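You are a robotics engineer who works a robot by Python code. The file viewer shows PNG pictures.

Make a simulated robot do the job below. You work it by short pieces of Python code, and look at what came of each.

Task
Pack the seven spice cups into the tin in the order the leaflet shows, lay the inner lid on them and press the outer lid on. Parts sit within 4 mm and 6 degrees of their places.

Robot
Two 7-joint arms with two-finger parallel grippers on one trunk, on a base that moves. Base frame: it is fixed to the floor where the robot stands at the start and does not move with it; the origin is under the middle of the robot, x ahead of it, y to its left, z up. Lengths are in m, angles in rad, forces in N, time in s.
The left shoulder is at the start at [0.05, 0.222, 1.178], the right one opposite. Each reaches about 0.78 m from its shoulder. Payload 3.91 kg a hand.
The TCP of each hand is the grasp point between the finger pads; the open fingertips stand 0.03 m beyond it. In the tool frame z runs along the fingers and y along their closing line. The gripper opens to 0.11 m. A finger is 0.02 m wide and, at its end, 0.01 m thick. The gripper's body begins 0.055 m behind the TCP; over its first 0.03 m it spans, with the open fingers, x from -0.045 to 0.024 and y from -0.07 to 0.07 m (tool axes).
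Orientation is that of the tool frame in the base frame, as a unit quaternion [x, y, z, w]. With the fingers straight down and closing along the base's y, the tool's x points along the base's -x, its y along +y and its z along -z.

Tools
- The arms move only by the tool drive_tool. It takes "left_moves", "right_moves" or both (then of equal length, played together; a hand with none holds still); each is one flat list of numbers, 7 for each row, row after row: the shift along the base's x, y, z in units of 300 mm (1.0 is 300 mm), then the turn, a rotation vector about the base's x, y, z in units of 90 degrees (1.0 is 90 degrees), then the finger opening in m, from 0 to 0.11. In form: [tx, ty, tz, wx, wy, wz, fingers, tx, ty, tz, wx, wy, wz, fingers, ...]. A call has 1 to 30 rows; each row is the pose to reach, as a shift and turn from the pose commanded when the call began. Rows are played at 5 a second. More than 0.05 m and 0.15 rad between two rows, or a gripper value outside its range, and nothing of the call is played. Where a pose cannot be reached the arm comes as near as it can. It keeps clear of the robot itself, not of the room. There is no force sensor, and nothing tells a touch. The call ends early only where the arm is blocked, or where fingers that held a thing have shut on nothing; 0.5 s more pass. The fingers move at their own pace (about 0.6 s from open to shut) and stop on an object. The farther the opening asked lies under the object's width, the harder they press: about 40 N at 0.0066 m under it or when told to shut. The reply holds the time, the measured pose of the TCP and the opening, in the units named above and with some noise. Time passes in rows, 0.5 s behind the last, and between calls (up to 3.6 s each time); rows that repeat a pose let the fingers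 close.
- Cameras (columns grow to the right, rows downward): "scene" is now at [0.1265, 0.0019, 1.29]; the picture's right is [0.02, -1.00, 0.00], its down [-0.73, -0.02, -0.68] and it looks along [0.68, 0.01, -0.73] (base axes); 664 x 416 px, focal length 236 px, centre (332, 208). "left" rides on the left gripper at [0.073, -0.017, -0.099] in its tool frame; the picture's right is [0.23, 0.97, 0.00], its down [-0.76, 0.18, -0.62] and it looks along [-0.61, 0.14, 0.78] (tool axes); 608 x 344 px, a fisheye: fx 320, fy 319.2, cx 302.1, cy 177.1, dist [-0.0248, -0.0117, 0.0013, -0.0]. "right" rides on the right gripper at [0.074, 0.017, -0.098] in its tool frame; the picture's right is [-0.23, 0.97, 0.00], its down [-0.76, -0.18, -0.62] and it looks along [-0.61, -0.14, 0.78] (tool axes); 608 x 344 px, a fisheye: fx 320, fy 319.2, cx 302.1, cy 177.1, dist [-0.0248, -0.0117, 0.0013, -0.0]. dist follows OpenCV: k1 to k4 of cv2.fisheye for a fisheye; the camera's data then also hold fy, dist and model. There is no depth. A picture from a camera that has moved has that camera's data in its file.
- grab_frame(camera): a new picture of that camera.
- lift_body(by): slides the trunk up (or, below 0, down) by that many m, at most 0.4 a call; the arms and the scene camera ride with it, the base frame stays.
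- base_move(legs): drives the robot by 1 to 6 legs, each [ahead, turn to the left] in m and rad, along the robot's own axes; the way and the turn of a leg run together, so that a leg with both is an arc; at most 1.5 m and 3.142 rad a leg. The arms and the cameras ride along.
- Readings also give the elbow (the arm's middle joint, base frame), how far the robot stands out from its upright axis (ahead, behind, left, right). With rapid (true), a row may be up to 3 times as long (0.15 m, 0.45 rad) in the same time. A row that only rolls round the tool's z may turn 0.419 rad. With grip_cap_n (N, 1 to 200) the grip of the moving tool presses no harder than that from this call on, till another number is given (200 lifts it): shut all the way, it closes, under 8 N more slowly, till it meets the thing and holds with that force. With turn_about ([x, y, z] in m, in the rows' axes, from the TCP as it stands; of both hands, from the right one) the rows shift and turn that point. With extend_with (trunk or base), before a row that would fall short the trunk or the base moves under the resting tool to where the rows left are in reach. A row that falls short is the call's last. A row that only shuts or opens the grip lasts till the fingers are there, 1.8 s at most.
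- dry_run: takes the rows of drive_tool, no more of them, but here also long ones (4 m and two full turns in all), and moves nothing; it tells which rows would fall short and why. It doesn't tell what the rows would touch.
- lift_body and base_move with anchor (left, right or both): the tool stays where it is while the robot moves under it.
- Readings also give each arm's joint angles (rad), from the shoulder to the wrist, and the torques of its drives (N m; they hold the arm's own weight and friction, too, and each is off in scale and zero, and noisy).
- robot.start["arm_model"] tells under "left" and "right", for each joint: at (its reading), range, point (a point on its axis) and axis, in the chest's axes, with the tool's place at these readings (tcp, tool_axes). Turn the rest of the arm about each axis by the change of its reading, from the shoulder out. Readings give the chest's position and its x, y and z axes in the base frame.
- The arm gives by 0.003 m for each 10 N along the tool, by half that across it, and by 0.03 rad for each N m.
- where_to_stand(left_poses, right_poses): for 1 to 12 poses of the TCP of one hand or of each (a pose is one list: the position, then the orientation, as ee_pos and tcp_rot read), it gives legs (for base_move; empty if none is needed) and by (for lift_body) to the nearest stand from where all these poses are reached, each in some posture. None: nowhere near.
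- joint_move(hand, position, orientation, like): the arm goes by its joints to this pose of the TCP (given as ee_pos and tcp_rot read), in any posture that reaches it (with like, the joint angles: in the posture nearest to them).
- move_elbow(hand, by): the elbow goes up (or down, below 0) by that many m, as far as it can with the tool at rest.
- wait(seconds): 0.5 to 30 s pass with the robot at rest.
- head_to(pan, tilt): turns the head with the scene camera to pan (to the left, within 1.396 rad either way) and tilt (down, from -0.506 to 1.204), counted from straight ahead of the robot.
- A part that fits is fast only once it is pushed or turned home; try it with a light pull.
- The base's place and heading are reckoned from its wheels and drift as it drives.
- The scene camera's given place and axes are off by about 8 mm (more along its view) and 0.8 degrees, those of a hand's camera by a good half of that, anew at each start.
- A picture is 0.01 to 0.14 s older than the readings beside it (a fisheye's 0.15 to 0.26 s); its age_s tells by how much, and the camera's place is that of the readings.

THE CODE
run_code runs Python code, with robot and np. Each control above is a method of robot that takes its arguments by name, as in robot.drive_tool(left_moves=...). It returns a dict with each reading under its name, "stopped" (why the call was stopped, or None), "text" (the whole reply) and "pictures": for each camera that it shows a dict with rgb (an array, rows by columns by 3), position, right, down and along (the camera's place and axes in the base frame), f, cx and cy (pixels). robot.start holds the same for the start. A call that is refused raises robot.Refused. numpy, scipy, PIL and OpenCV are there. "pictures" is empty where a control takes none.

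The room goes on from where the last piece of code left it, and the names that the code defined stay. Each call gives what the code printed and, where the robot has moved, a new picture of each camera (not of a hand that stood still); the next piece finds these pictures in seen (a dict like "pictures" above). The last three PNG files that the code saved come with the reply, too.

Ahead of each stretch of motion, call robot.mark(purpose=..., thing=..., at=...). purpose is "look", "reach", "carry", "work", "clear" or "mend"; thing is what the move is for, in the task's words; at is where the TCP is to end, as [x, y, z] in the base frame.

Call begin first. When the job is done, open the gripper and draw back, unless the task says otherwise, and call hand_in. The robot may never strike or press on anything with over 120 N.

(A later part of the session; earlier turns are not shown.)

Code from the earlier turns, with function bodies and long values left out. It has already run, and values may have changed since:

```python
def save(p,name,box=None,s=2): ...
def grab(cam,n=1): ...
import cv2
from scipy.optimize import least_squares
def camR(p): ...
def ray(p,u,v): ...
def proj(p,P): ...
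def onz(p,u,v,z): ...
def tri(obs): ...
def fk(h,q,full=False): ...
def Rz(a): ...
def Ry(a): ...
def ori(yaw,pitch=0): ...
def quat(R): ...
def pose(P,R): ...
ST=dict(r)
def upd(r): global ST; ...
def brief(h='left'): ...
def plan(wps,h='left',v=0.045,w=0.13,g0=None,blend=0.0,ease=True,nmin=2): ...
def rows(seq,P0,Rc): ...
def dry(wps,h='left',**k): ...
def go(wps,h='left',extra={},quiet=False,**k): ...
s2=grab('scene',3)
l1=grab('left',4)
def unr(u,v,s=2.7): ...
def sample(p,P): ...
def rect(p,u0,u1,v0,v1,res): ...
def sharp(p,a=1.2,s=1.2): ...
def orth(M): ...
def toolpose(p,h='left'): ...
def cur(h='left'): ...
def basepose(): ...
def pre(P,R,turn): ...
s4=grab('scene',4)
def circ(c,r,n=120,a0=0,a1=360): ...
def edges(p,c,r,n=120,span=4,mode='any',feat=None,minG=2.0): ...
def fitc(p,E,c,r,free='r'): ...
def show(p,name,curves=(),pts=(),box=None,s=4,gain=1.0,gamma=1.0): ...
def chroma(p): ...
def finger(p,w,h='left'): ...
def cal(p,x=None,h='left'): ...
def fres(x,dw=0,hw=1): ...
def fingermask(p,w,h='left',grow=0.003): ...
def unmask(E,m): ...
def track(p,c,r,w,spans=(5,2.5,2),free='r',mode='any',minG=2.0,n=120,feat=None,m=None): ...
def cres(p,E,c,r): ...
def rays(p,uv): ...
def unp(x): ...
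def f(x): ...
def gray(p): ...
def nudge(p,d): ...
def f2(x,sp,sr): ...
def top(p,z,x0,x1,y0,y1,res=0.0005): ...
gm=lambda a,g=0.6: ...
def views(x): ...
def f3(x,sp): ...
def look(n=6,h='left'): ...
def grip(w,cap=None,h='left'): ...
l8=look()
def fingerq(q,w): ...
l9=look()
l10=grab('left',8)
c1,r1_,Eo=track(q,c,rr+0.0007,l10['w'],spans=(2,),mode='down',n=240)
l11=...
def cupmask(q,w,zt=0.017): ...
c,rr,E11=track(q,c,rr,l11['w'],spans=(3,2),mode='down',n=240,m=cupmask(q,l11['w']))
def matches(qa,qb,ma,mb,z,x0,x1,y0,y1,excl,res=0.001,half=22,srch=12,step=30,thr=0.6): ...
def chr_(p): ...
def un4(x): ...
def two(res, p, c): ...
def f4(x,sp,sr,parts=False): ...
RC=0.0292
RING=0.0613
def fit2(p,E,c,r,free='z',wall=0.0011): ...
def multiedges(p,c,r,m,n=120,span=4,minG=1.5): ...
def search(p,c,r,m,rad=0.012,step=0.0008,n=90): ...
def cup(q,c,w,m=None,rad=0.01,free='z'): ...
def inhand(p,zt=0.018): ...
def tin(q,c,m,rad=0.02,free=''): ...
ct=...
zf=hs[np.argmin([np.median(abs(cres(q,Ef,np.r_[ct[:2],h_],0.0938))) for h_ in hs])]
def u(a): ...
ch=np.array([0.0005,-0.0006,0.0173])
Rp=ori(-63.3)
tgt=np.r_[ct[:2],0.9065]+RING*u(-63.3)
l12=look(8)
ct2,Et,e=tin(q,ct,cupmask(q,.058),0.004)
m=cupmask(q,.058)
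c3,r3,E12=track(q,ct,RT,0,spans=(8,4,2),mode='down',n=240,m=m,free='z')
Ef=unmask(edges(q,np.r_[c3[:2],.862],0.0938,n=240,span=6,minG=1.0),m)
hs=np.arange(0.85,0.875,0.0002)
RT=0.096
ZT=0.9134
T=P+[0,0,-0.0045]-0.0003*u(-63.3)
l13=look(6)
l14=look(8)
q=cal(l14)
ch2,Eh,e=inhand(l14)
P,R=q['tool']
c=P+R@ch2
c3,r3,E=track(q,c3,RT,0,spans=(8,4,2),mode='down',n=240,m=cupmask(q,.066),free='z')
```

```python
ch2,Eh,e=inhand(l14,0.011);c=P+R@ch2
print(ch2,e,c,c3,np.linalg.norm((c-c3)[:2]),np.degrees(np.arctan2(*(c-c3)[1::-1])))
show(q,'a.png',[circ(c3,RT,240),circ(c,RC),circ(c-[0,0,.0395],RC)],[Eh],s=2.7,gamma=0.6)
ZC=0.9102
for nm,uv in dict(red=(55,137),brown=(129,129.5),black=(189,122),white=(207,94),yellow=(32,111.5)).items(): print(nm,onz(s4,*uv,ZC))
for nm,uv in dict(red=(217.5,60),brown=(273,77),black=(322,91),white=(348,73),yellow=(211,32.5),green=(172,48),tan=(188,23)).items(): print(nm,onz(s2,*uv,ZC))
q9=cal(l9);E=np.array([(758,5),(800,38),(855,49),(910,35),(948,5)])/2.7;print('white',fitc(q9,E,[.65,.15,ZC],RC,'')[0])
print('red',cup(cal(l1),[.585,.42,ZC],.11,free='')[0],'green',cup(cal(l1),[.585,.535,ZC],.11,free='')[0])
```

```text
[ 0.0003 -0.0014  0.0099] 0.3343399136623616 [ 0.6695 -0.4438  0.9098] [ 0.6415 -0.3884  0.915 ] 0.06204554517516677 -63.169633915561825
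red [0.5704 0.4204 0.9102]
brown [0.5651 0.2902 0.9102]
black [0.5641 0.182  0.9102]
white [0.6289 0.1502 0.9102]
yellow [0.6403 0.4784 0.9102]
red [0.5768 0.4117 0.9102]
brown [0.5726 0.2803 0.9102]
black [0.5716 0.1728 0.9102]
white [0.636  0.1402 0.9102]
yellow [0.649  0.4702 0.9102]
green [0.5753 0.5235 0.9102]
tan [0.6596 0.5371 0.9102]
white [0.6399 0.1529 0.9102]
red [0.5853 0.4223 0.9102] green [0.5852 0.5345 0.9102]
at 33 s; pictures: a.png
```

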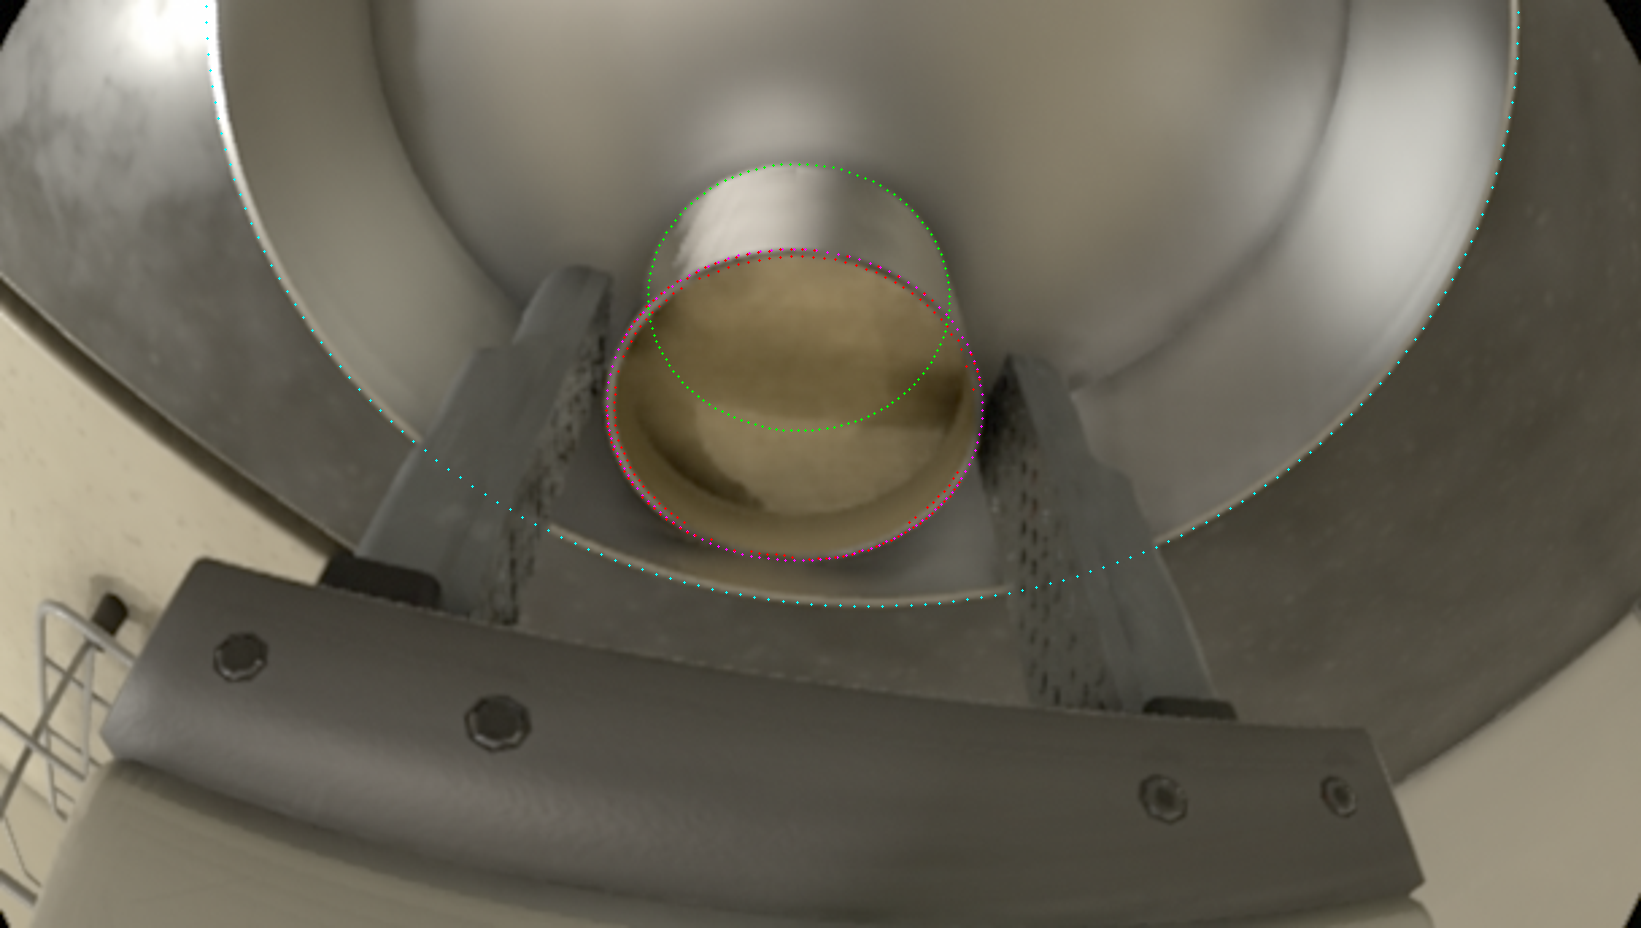

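```python
CUPS=dict(brown=[0.580,0.291],green=[0.5866,0.5353],red=[0.586,0.4225],black=[0.577,0.184],yellow=[0.6549,0.4792],white=[0.640,0.1529])
def fl(v): return [float(x) for x in v]
def turn(d):
    r=upd(robot.base_move(legs=[[0,float(np.radians(d))]]));brief();return r
def leave_to(Pt,yaw,head,g,thing,zl=0.975,at=None):
    d=head-basepose()[1] if head is not None else 0
    Ph,Rh=pre(Pt,ori(yaw),d);P0,Rc=cur()
    wp=[(np.r_[P0[:2],0.955],None,None),(np.r_[P0[:2],zl],None,None),(Ph,Rh,g)]
    r=dry(wp,blend=0.4)
    if 'every row' not in r['text']: return False
    robot.mark(purpose="reach",thing=thing,at=fl(at if at is not None else [Pt[0],Pt[1],0.93]))
    r=go(wp,blend=0.4)
    if r['stopped'] or ST['left_elbow'][2]<1.02: print('check');return False
    if abs(d)>1: r=turn(d)
    return not r['stopped']
def seecup(nm,rad=0.02):
    p=look(6);q=cal(p);c,E,e=cup(q,np.r_[CUPS[nm],ZC],p['w'],rad=rad,free='');cz=cup(q,c,p['w'],rad=0)[0]
    print(nm,c,len(E),round(e,2),'free z',cz)
    show(q,'a.png',[circ(c,RC)],[E],box=(100,0,520,240),s=3);return p,c
if leave_to([0.575,0.286,0.99],40,-35,0.072,"brown spice cup"):
    pb,cb=seecup('brown')
```

```text
11 every row is in reach
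t 35.2 stop None left [ 0.6443 -0.1156  0.9892] ypr [-5.04 -0.26 -0.19] w 0.072 q [0.78, 2.194, -1.152, 2.147, 1.812, -1.124, 1.304] tau [2.65, 7.74, 5.11, -1.88, 0.16, -0.02, -0.04] elb [0.5778, 0.14, 1.2984] base [0.1189, 0.0025, -1.395] chest [0.1198, -0.0, 1.1798]
t 37.8 stop None left [0.5727 0.2919 0.9887] ypr [40.29 -0.11 -0.14] w 0.072 q [0.778, 2.19, -1.15, 2.145, 1.81, -1.126, 1.306] tau [2.51, 7.49, 4.78, -1.9, 0.16, 0.08, -0.02] elb [0.3428, 0.4257, 1.3007] base [0.1182, -0.001, -0.605] chest [0.1198, -0.0, 1.1798]
brown [0.579  0.2895 0.9102] 82 0.25 free z [0.5796 0.2902 0.909 ]
at 38 s; pictures: scene, right, left, a.png
```

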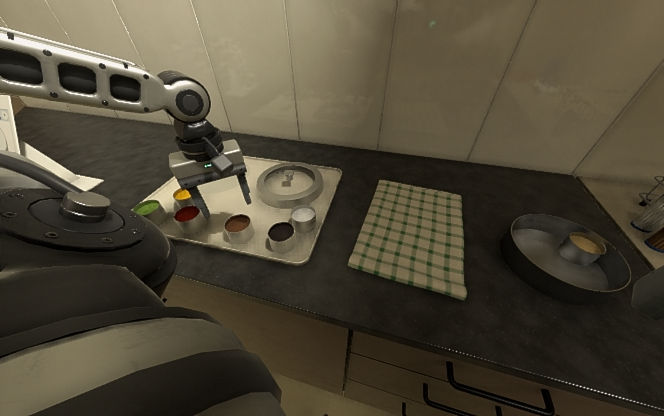

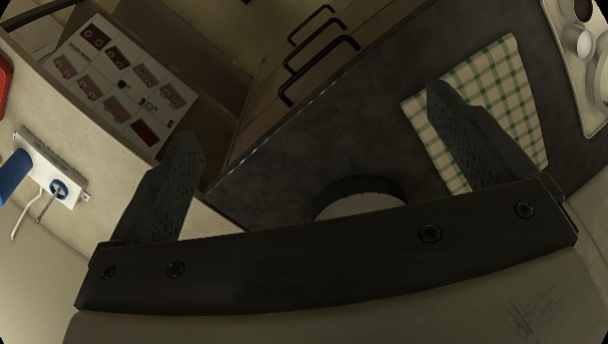

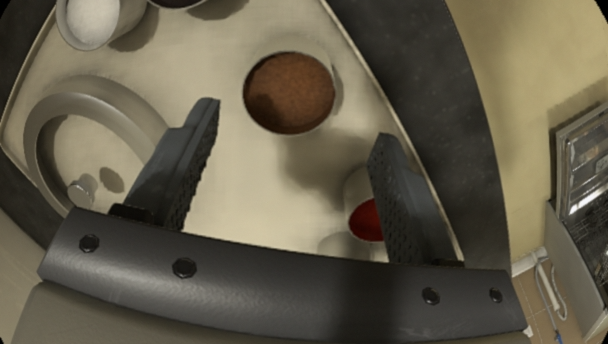

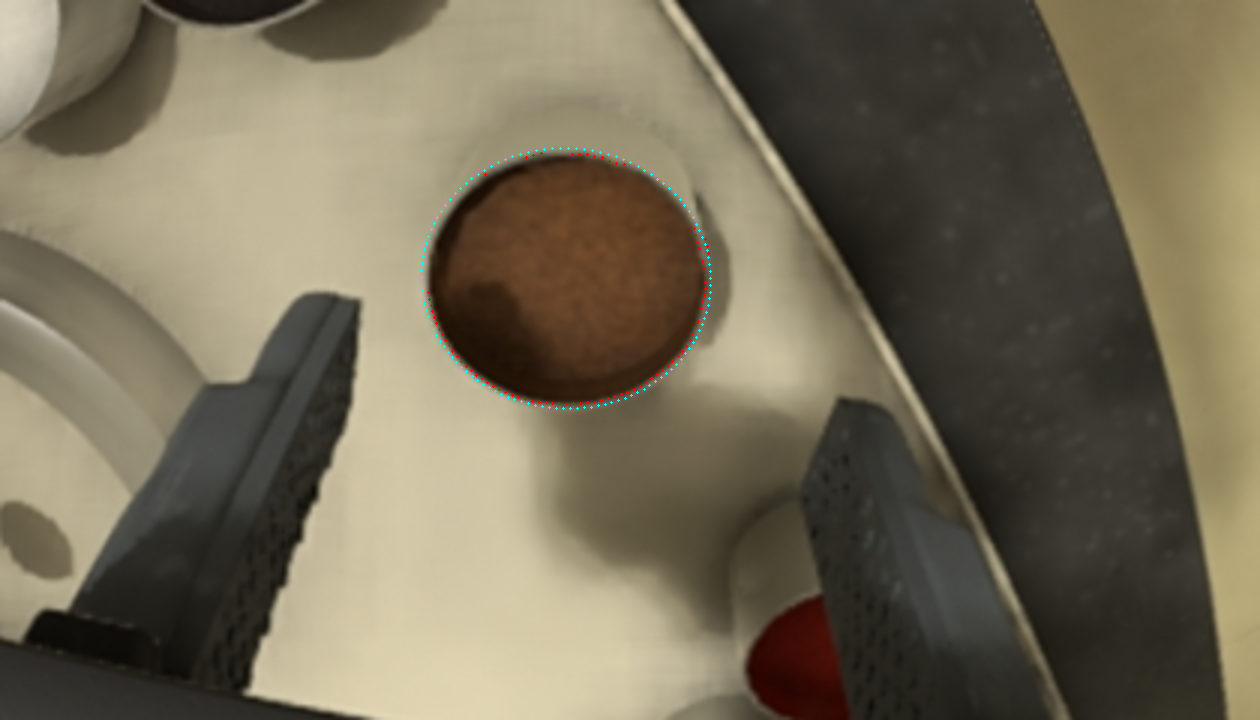

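```python
def take(c,yaw,thing,depth=0.009,g=None,cap=15):
    T=np.r_[c[:2],ZC+0.03-depth]
    robot.mark(purpose="reach",thing=thing,at=fl(T))
    r=go([(T+[0,0,0.025],ori(yaw),g),(T,None,None)],v=0.02,blend=0.4)
    if r['stopped']: return None
    p=look(6);ch,Eh,e=inhand(p,0.03-depth);print('before',ch,len(Eh),round(e,2))
    q=cal(p);P,R=q['tool'];show(q,'a.png',[circ(P+R@ch,RC)],[Eh],box=(160,30,440,230),s=4)
    if abs(ch[0])>0.003 or abs(ch[1])>0.003 or abs(0.03-ch[2]-depth)>0.002: print('OFF');return None
    grip(0.0,cap);return ch
chb=take(cb,40,"brown spice cup")
print('white',cup(cal(pb),np.r_[CUPS['white'],ZC],.072,free='')[0])
```

```text
t 39.7 stop None left [0.5787 0.2893 0.9319] ypr [40.12 -0.07 -0.13] w 0.072 q [0.716, 2.073, -1.258, 2.105, 1.684, -0.981, 1.368] tau [2.46, 7.94, 4.81, -1.76, 0.01, 0.16, 0.03] elb [0.3751, 0.4205, 1.2782] base [0.1182, -0.001, -0.605] chest [0.1198, -0.0, 1.1799]
before [-0.0007 -0.      0.0227] 131 0.19
t 41.9 stop None left [0.5787 0.2892 0.9321] ypr [40.11 -0.09 -0.12] w 0.0565 q [0.716, 2.073, -1.258, 2.105, 1.684, -0.981, 1.368] tau [2.73, 8.49, 4.97, -1.36, 0.12, 0.1, -0.03] elb [0.3751, 0.4205, 1.2782] base [0.1182, -0.001, -0.605] chest [0.1198, -0.0, 1.1798]
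white [0.6392 0.1549 0.9102]
at 42 s; pictures: scene, left, a.png
```

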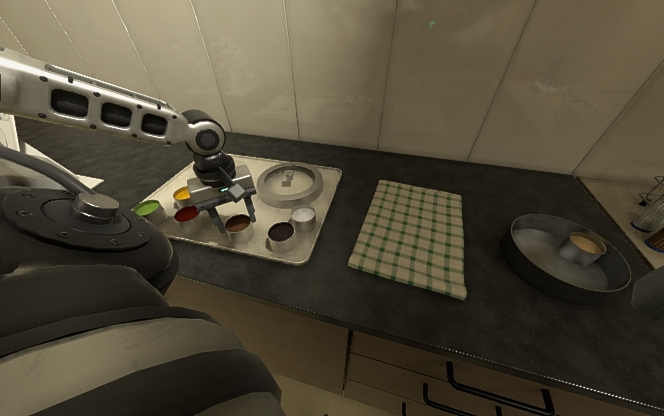

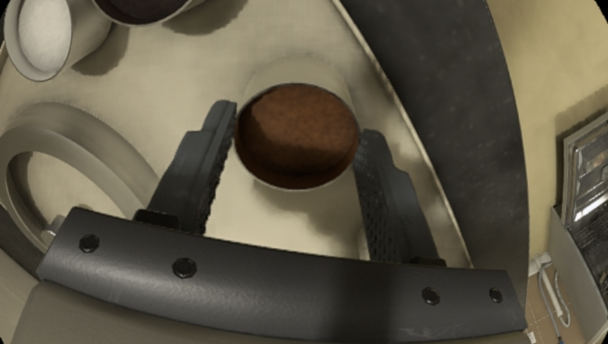

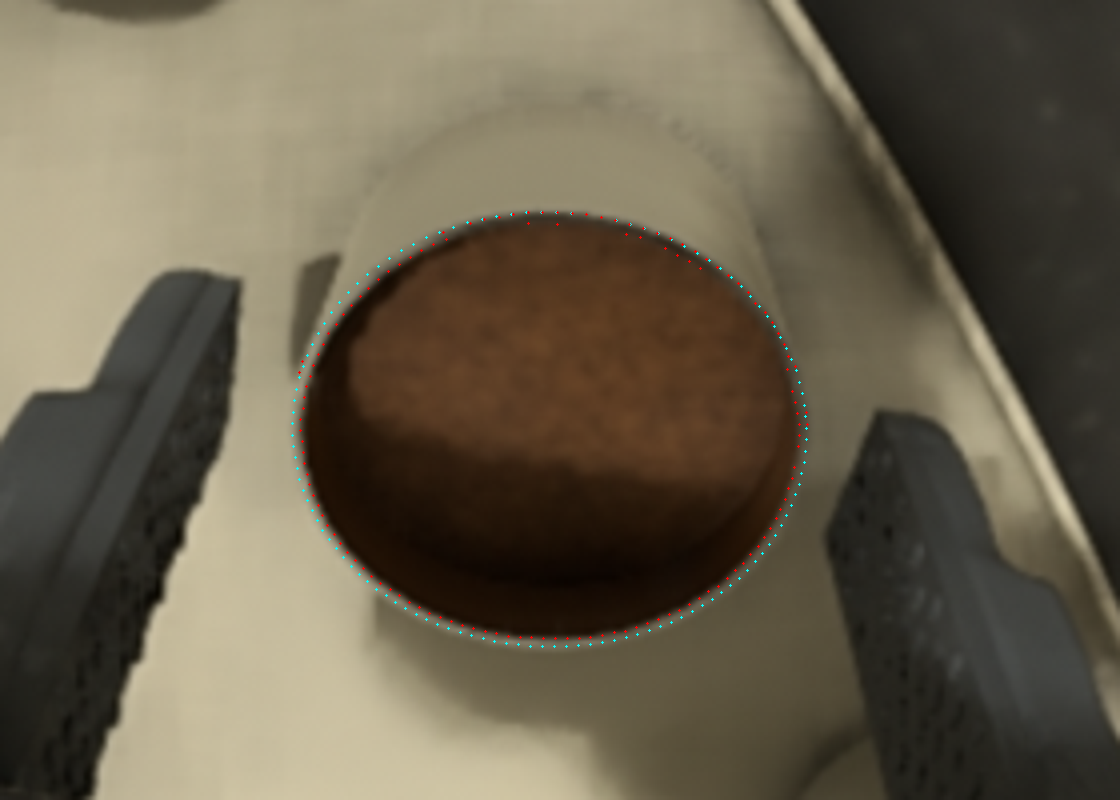

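```python
TIN=np.array([0.6425,-0.388,ZT]);RING=0.0617;A0=-63.2;ZI=0.9083
def carry_to(Pt,yaw,head,thing,at=None,zl=0.995):
    d=head-basepose()[1] if head is not None else 0
    Ph,Rh=pre(Pt,ori(yaw),d);P0,Rc=cur()
    wp=[(np.r_[P0[:2],0.955],None,None),(np.r_[P0[:2],zl],None,None),(Ph,Rh,None)]
    r=dry(wp,blend=0.5,v=0.04)
    if 'every row' not in r['text']: return False
    robot.mark(purpose="carry",thing=thing,at=fl(at if at is not None else [Pt[0],Pt[1],0.93]))
    r=go(wp,blend=0.5,v=0.04)
    if r['stopped'] or ST['left_elbow'][2]<1.02: print('check');return False
    if abs(d)>1: r=turn(d)
    return not r['stopped']
def seetin(placed,zt=0.022,rad=0.02,c0=None,p=None,holding=True):
    global TIN
    p=look(8) if p is None else p
    q=cal(p);P,R=q['tool'];m=cupmask(q,p['w'],zt) if holding else fingermask(q,p['w']);c0=TIN if c0 is None else c0
    c=search(q,np.r_[c0[:2],ZT],RT,m,rad,0.001,180) if rad else np.r_[c0[:2],ZT]
    ct,_,Et=track(q,c,RT,0,spans=(6,3,2),mode='down',n=240,m=m,free='z')
    print('tin',ct,len(Et),round(float(np.std(cres(q,Et,ct,RT))),2));TIN=ct.copy();cs=[circ(ct,RT,240)];Es=[Et];out={}
    for nm,a in placed.items():
        c=ct+[0,0,-0.0052]+(RING*u(a) if a is not None else 0)
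        try:
            c,E,e=cup(q,c,p['w'],m=m,rad=0.004,free='');d=c-ct;out[nm]=(np.linalg.norm(d[:2]),np.degrees(np.arctan2(d[1],d[0])),c)
            print(nm,'r %.1f a %.1f'%(out[nm][0]*1e3,out[nm][1]),len(E),round(e,2));cs.append(circ(c,RC));Es.append(E)
        except Exception as ex: print(nm,'unseen')
    ch=None
    if holding:
        ch,Eh,e=inhand(p,zt);c=P+R@ch;d=c-ct
        print('held',ch,len(Eh),round(e,2),'r %.1f a %.1f dz %.1f'%(np.linalg.norm(d[:2])*1e3,np.degrees(np.arctan2(d[1],d[0])),d[2]*1e3));cs+=[circ(c,RC),circ(c-[0,0,.0392],RC)];Es.append(Eh)
    show(q,'a.png',cs,Es,box=(40,0,580,280),s=3,gamma=0.65)
    return p,ct,out,ch
if carry_to(np.r_[(TIN+RING*u(A0-60))[:2],1.005],A0-60-14+180,-72,"brown spice cup"):
    pB,ct,out,ch=seetin(dict(tan=A0))
```

```text
13 every row is in reach
t 45.0 stop None left [ 0.7751 -0.0528  1.0053] ypr [80.42 -0.2   0.47] w 0.0565 q [1.33, 0.628, -0.986, 1.004, 1.161, -1.831, 2.274] tau [15.64, 1.98, 5.14, 1.7, 0.11, 0.16, 0.04] elb [0.5848, 0.1477, 1.1298] base [0.1182, -0.001, -0.605] chest [0.1199, -0.0001, 1.1803]
t 47.3 stop None left [ 0.6109 -0.4393  1.0041] ypr [42.8  -0.08  0.27] w 0.0565 q [1.326, 0.63, -0.984, 1.007, 1.161, -1.826, 2.267] tau [15.69, 1.49, 5.08, 1.93, 0.12, 0.11, -0.04] elb [0.5781, -0.1598, 1.128] base [0.121, 0.0015, -1.253] chest [0.1201, -0.0, 1.1803]
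tin [ 0.6442 -0.3901  0.913 ] 131 0.21
tan r 65.5 a -63.4 37 0.52
held [-0.0037 -0.0001  0.0277] 100 0.18 r 56.2 a -124.5 dz 63.0
at 48 s; pictures: scene, right, left, a.png
```

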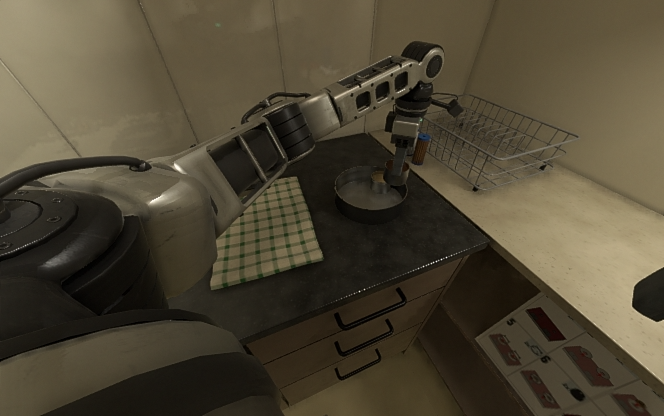

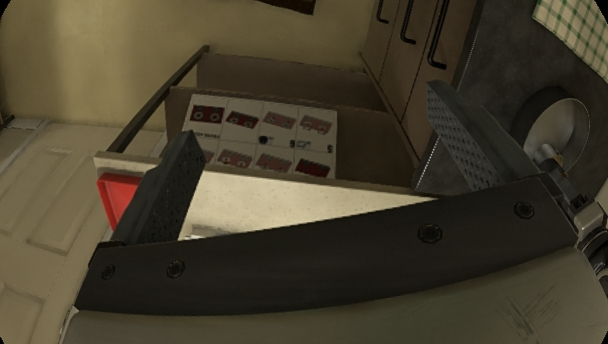

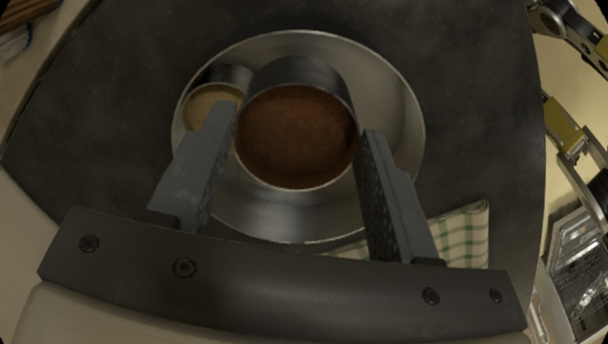

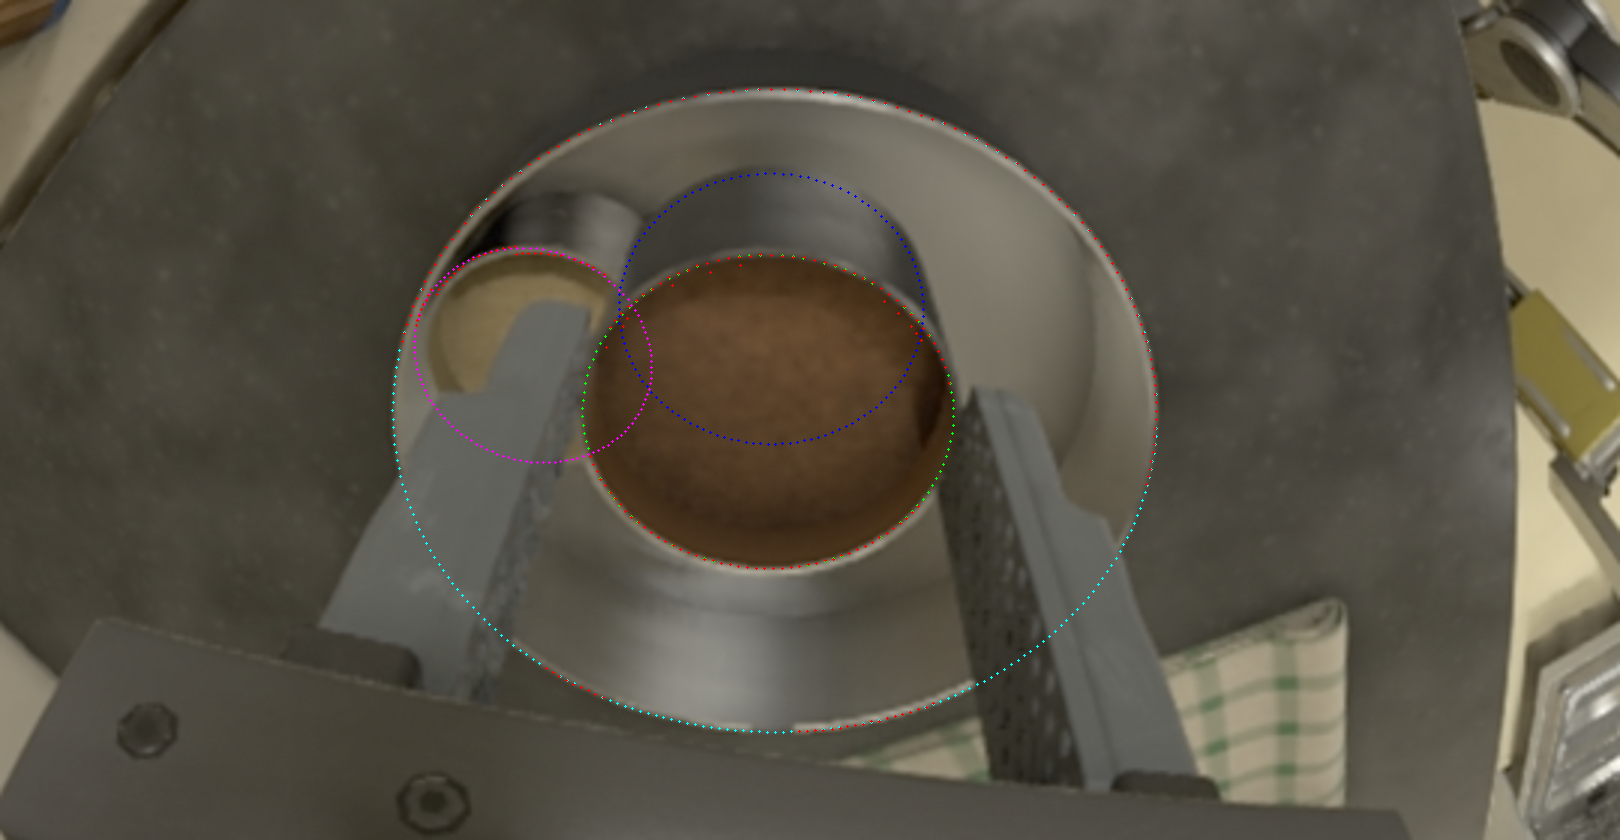

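```python
WALL=0.0012
def scorer(p,m,n=120):
    img=np.log(np.asarray(p['rgb']).astype(np.float32)+15)
    gx=cv2.Sobel(img,cv2.CV_32F,1,0,ksize=1)/2;gy=cv2.Sobel(img,cv2.CV_32F,0,1,ksize=1)/2;mf=(1-m).astype(np.float32)
    def sc(c,rs=(RC,RC-WALL)):
        tot=0
        for r in rs:
            uv=proj(p,circ(c,r,n));t=np.roll(uv,-1,0)-np.roll(uv,1,0);t/=np.linalg.norm(t,axis=1)[:,None];w=(uv-.5).astype(np.float32)[None]
            ok=cv2.remap(mf,w[...,0],w[...,1],cv2.INTER_LINEAR)[0]>0.99
            if ok.sum()<12: return 0
            g=np.linalg.norm(cv2.remap(gx,w[...,0],w[...,1],cv2.INTER_LINEAR)[0]*t[:,1:2]-cv2.remap(gy,w[...,0],w[...,1],cv2.INTER_LINEAR)[0]*t[:,0:1],axis=1)
            tot+=np.mean(np.sqrt(np.minimum(g[ok],0.35)))
        return tot
    return sc
def icp(p,E,c,free):
    D=rays(p,E);o=p['position'];c=np.array(c,float)
    un=lambda x: np.array(x) if free=='z' else np.r_[x,c[2]]
    def f(x):
        cc=un(x);t=(cc[2]-o[2])/D[:,2];d=np.linalg.norm((o+D*t[:,None])[:,:2]-cc[:2],axis=1)-RC
        return np.where(d>-WALL/2,d,d+WALL)/t*p['f']
    s=least_squares(f,c if free=='z' else c[:2],loss='cauchy',f_scale=0.35,x_scale=1e-3);return un(s.x),f(s.x)
def cup(q,c,w,m=None,rad=0.01,free='z',dz=0.003):
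    m=fingermask(q,w,grow=0.0015) if m is None else m;c=np.array(c,float)
    if rad>0.005: c=search(q,c,RC-0.0006,m,rad);rad=0.002
    rad=max(rad,0.001);sc=scorer(q,m);dd=(c-q['position']);dd=dd/abs(dd[2]);best=(-1,c)
    g=np.arange(-rad,rad+1e-9,0.0004)
    for k in(np.arange(-dz,dz+1e-9,0.001) if free=='z' else [0]):
        for dx in g:
            for dy in g:
                cc=c+dd*k+[dx,dy,0];s_=sc(cc)
                if s_>best[0]: best=(s_,cc)
    c=best[1];E=multiedges(q,c,RC-WALL/2,m,span=max(1.8,0.0011*320/np.linalg.norm(c-q['position'])));c,res=icp(q,E,c,free)
    return c,E[abs(res)<0.7],float(np.median(abs(res)))
def inhand(p,zt=0.018,rad=0.003):
    q=cal(p);P,R=q['tool'];c,E,e=cup(q,P+R@[0,0,zt],p['w'],rad=rad);return R.T@(c-P),E,e
def seetin(placed,zt=0.022,rad=0.02,c0=None,p=None,holding=True,box=(40,0,580,280),s=3):
    global TIN
    p=look(8) if p is None else p
    q=cal(p);P,R=q['tool'];m=cupmask(q,p['w'],zt) if holding else fingermask(q,p['w']);c0=TIN if c0 is None else c0
    c=search(q,np.r_[c0[:2],ZT],RT,m,rad,0.001,180) if rad else np.r_[c0[:2],ZT]
    ct,_,Et=track(q,c,RT,0,spans=(7,3,2),mode='down',n=240,m=m,free='z')
    print('tin',ct,len(Et),round(float(np.std(cres(q,Et,ct,RT))),2));TIN=ct.copy();cs=[circ(ct,RT,240)];Es=[Et];out={}
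    mi=np.ones_like(m);cv2.fillPoly(mi,[proj(q,circ(ct,RT-0.0028,200)).astype(np.int32)],0);mi|=m
    for nm,a in placed.items():
        c=ct+[0,0,-0.0052]+(RING*u(a) if a is not None else 0)
        try:
            c,E,e=cup(q,c,p['w'],m=mi,rad=0.0044,free='');d=c-ct;out[nm]=(np.linalg.norm(d[:2]),np.degrees(np.arctan2(d[1],d[0])),c)
            print(nm,'r %.1f a %.1f'%(out[nm][0]*1e3,out[nm][1]),len(E),round(e,2));cs.append(circ(c,RC));Es.append(E)
        except Exception as ex: print(nm,'unseen')
    ch=None
    if holding:
        ch,Eh,e=inhand(p,zt);c=P+R@ch;d=c-ct
        print('held',ch,len(Eh),round(e,2),'r %.1f a %.1f dz %.1f'%(np.linalg.norm(d[:2])*1e3,np.degrees(np.arctan2(d[1],d[0])),d[2]*1e3));cs+=[circ(c,RC),circ(c-[0,0,.0392],RC)];Es.append(Eh)
    show(q,'a.png',cs,Es,box=box,s=s,gamma=0.65)
    return p,ct,out,ch
pB,ct,out,ch=seetin(dict(tan=A0),0.0227,0.004,p=pB,box=(160,20,440,250),s=5.5)
print([inhand(p,z)[0] for p,z in((l8,.0175),(l11,.0175),(l14,.01))])
```

```text
tin [ 0.6442 -0.3901  0.913 ] 130 0.21
tan r 63.6 a -64.6 58 0.46
held [-0.0013 -0.0004  0.0251] 119 0.24 r 58.6 a -124.6 dz 65.7
[array([ 0.0004, -0.0007,  0.0175]), array([ 0.0009, -0.0007,  0.0166]), array([ 0.0005, -0.0014,  0.0096])]
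at 48 s; pictures: a.png
```

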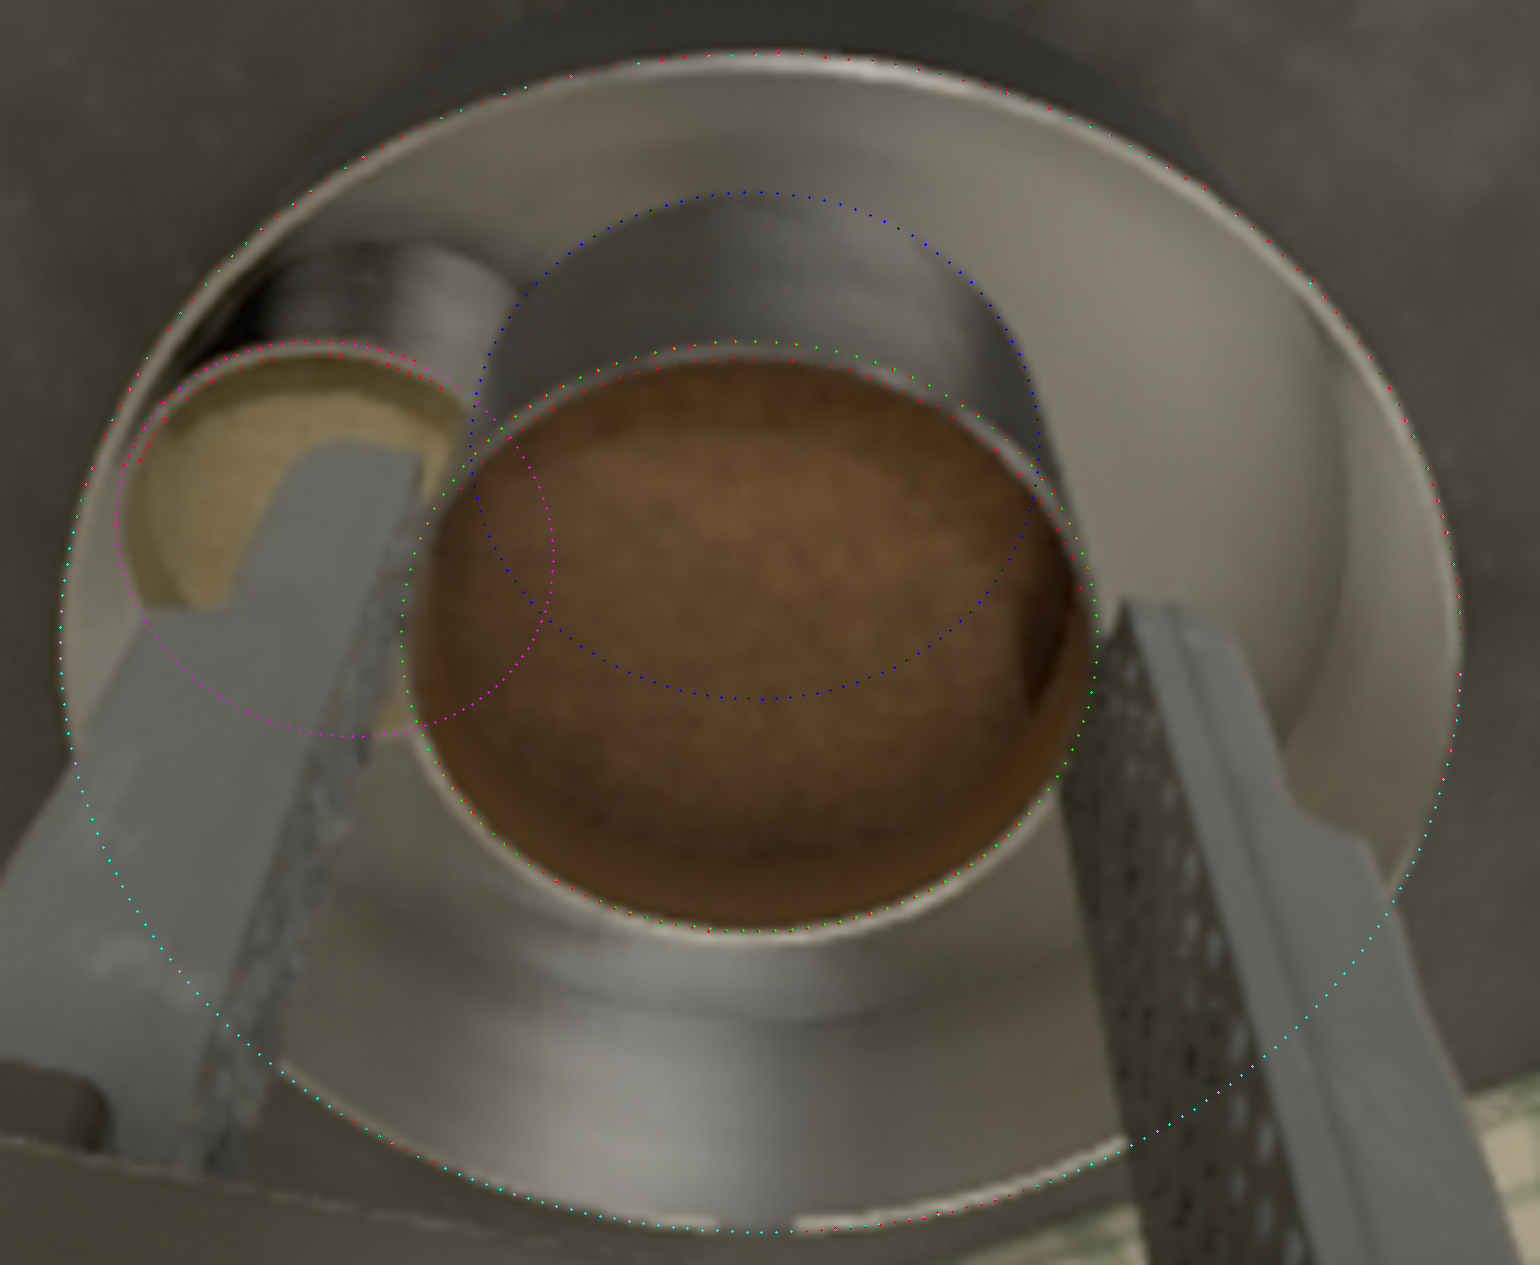

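```python
def inner(p,zt,feat=None,mode='up'):
    q=cal(p);P,R=q['tool'];m=fingermask(q,p['w'],grow=0.001)
    if feat is None: feat=40*np.log(np.asarray(p['rgb'])[...,2]+15.)
    c,_,E=track(q,P+R@[0,-0.0004,zt],RC-0.0014,0,spans=(5,3,2),mode=mode,free='z',m=m,feat=feat,minG=1.0)
    return R.T@(c-P),len(E),round(float(np.std(cres(q,E,c,RC-.0014))),2)
print(inner(pB,.0227));print([inner(p,z) for p,z in((l8,.0175),(l9,.0175),(l10,.0175),(l11,.0175),(l14,.01))])
def place_pose(ct,a,yaw,ch,dz):
    Rp=ori(yaw);tg=ct+(RING*u(a) if a is not None else 0)+[0,0,-0.0052+dz];return tg-Rp@ch,Rp
chB=np.array([-0.0005,-0.0004,0.0227])
T,Rp=place_pose(ct,A0-60.3,A0-74+180,chB,0.053);print(T)
robot.mark(purpose="carry",thing="brown spice cup",at=fl(T-[0,0,0.053]))
go([(T,Rp,None)],v=0.012)
pB2,ct,out,ch=seetin(dict(tan=A0),0.0227,0.003,box=(140,10,460,260),s=5);print(inner(pB2,.0227))
```

```text
(array([-0.0002, -0.0007,  0.0223]), 95, 0.19)
[(array([-0.0001, -0.0017,  0.0179]), 65, 0.41), (array([ 0.0005, -0.0008,  0.0173]), 64, 0.25), (array([ 0.0009, -0.0009,  0.0165]), 72, 0.31), (array([ 0.0005, -0.0009,  0.0173]), 67, 0.26), (array([ 0.0024, -0.0015,  0.0082]), 79, 0.42)]
[ 0.6095 -0.4416  0.9835]
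t 49.2 stop None left [ 0.61   -0.4414  0.9842] ypr [42.71 -0.07  0.27] w 0.0565 q [1.293, 0.62, -0.988, 0.99, 1.147, -1.785, 2.257] tau [15.99, 1.92, 5.0, 1.72, 0.14, 0.05, -0.03] elb [0.5749, -0.1637, 1.1226] base [0.1209, 0.0015, -1.254] chest [0.1199, -0.0, 1.1803]
tin [ 0.6447 -0.3893  0.9136] 100 0.15
tan r 63.6 a -64.7 13 0.14
held [-0.0013 -0.0004  0.0251] 120 0.25 r 61.2 a -123.2 dz 45.7
(array([-0.0003, -0.0007,  0.0223]), 95, 0.21)
at 50 s; pictures: scene, left, a.png
```

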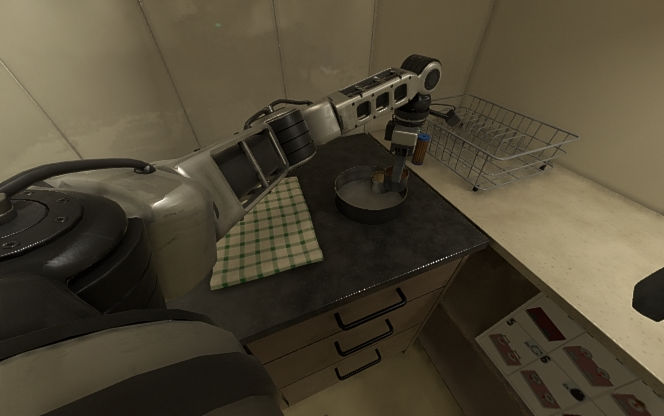

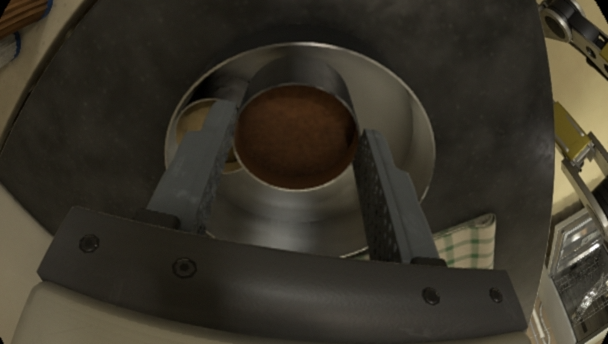

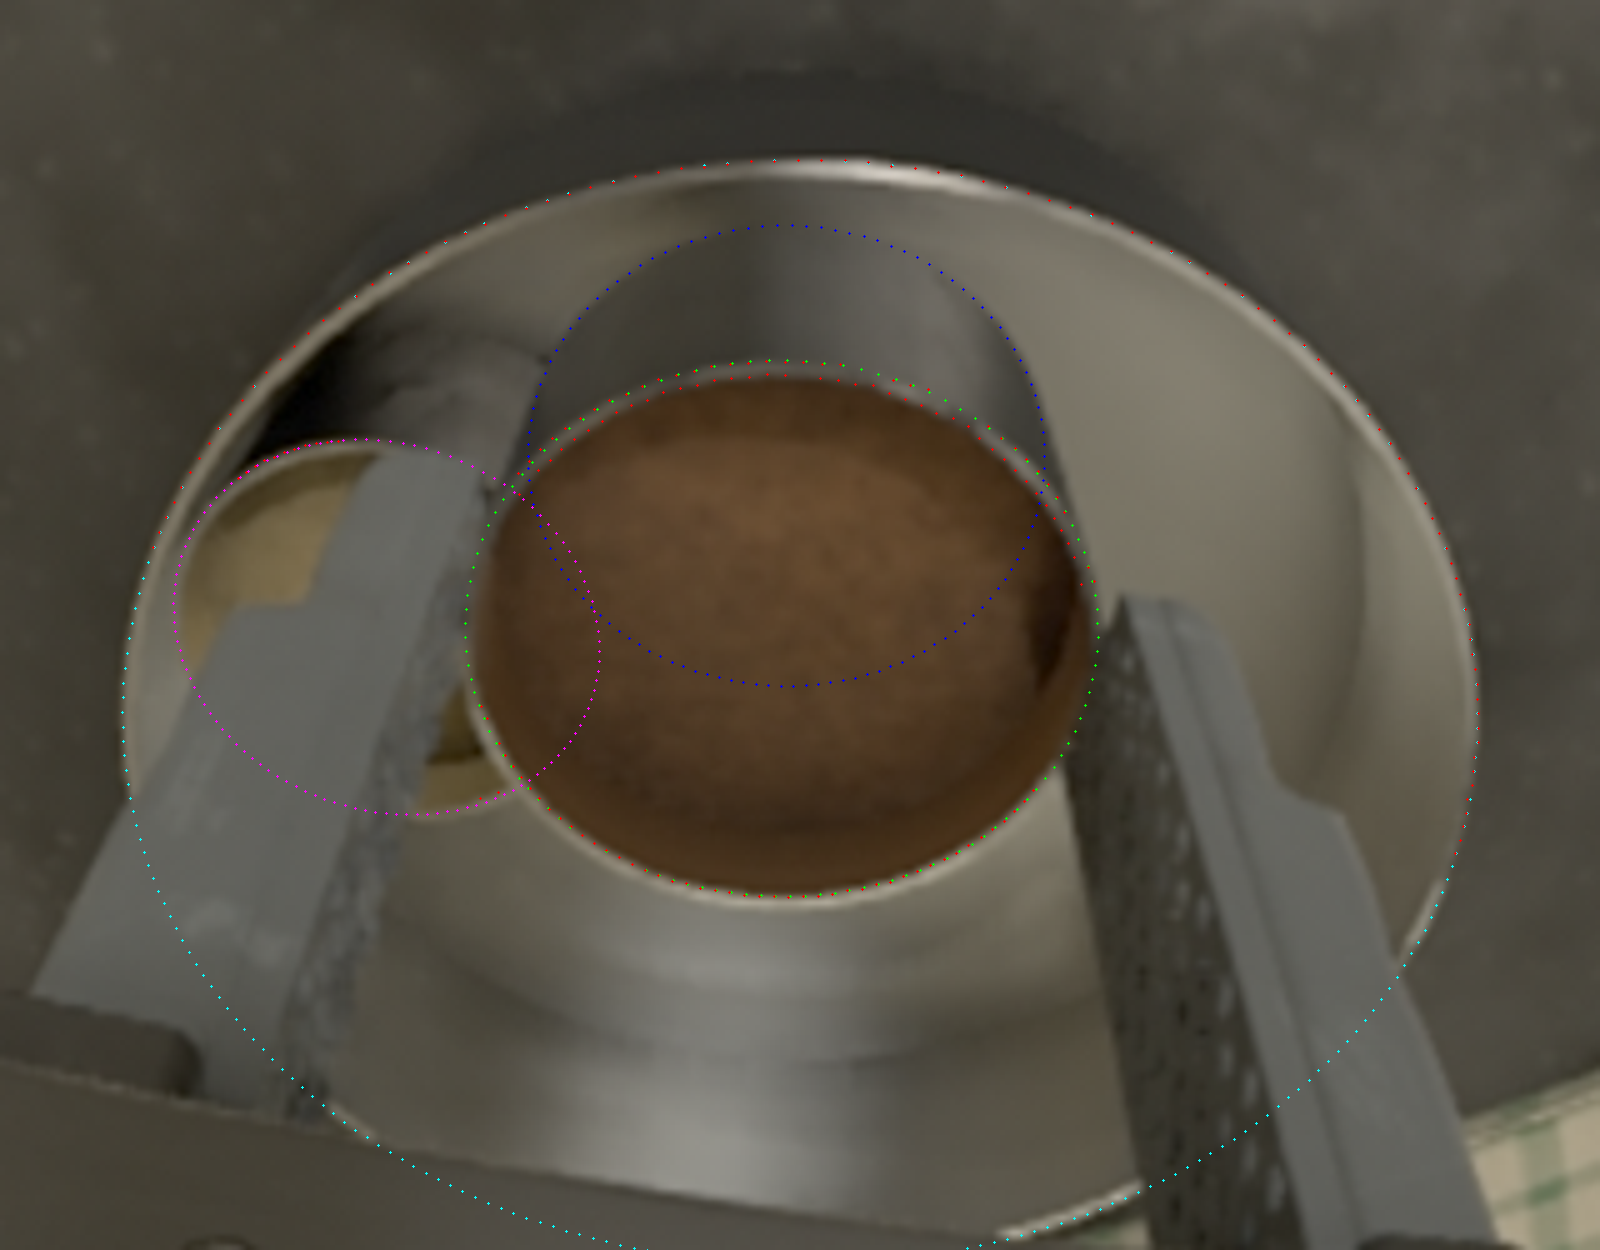

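```python
A0=-63.8;chB=np.array([-0.0003,-0.0006,0.0223])
def rel(p,ct,ch):
    P,R=toolpose(p);d=P+R@ch-ct;r_,a_=np.linalg.norm(d[:2]),np.degrees(np.arctan2(d[1],d[0]));print('held r %.1f a %.1f dz %.1f'%(r_*1e3,a_,d[2]*1e3),d);return d
def setdown(ct,a,yaw,ch,placed,thing,dz=-0.0003,rel_w=0.0625):
    T,Rp=place_pose(ct,a,yaw,ch,dz)
    robot.mark(purpose="carry",thing=thing,at=fl(T))
    P0=cur()[0]
    r=go([(np.r_[T[:2],min(T[2]+0.052,P0[2]-0.003)],Rp,None),(T,None,None)],v=0.013)
    p,ct2,out,_=seetin(placed,ch[2],0.003,box=(60,0,540,280),s=3.4);brief();d=rel(p,ct2,ch)
    err=np.linalg.norm((d-RING*u(a))[:2]);print('err',err)
    return p,ct2,err<0.002 and d[2]<-0.0032 and not r['stopped']
pB3,ct,ok=setdown(ct,A0-60,A0-74+180,chB,dict(tan=A0),"brown spice cup");print(inner(pB3,.0223))
if ok:
    robot.mark(purpose="clear",thing="brown spice cup",at=fl(cur()[0]+[0,0,0.05]));grip(0.0625)
```

```text
t 51.3 stop None left [ 0.6105 -0.4408  0.9317] ypr [42.14  0.07 -0.08] w 0.0565 q [1.194, 0.616, -0.988, 0.981, 1.117, -1.679, 2.239] tau [14.81, 1.66, 4.45, 1.09, 0.02, 0.19, -0.03] elb [0.5725, -0.1539, 1.0991] base [0.1209, 0.0015, -1.254] chest [0.1205, 0.0012, 1.1807]
tin [ 0.6453 -0.3898  0.9143] 81 0.14
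tan r 63.3 a -64.9 59 0.28
held [-0.0013 -0.0004  0.0249] 110 0.23 r 60.8 a -123.6 dz -7.6
t 51.8 stop None left [ 0.6104 -0.4409  0.9316] ypr [42.13  0.04 -0.08] w 0.0565 q [1.194, 0.616, -0.988, 0.981, 1.117, -1.679, 2.239] tau [14.98, 2.22, 4.42, 1.67, 0.1, 0.05, -0.01] elb [0.5725, -0.1539, 1.0991] base [0.1209, 0.0015, -1.254] chest [0.1205, 0.0012, 1.1806]
held r 61.8 a -123.7 dz -5.0 [-0.0342 -0.0514 -0.005 ]
err 0.0001433690940161868
(array([-0.0002, -0.0008,  0.0222]), 97, 0.19)
t 52.4 stop None left [ 0.6092 -0.4404  0.9287] ypr [42.18  0.01 -0.1 ] w 0.0625 q [1.192, 0.616, -0.988, 0.981, 1.115, -1.677, 2.241] tau [15.52, 1.95, 4.94, 1.78, 0.11, 0.12, -0.01] elb [0.5715, -0.1554, 1.0975] base [0.1209, 0.0015, -1.254] chest [0.1206, 0.0012, 1.1806]
at 52 s; pictures: scene, left, a.png
```

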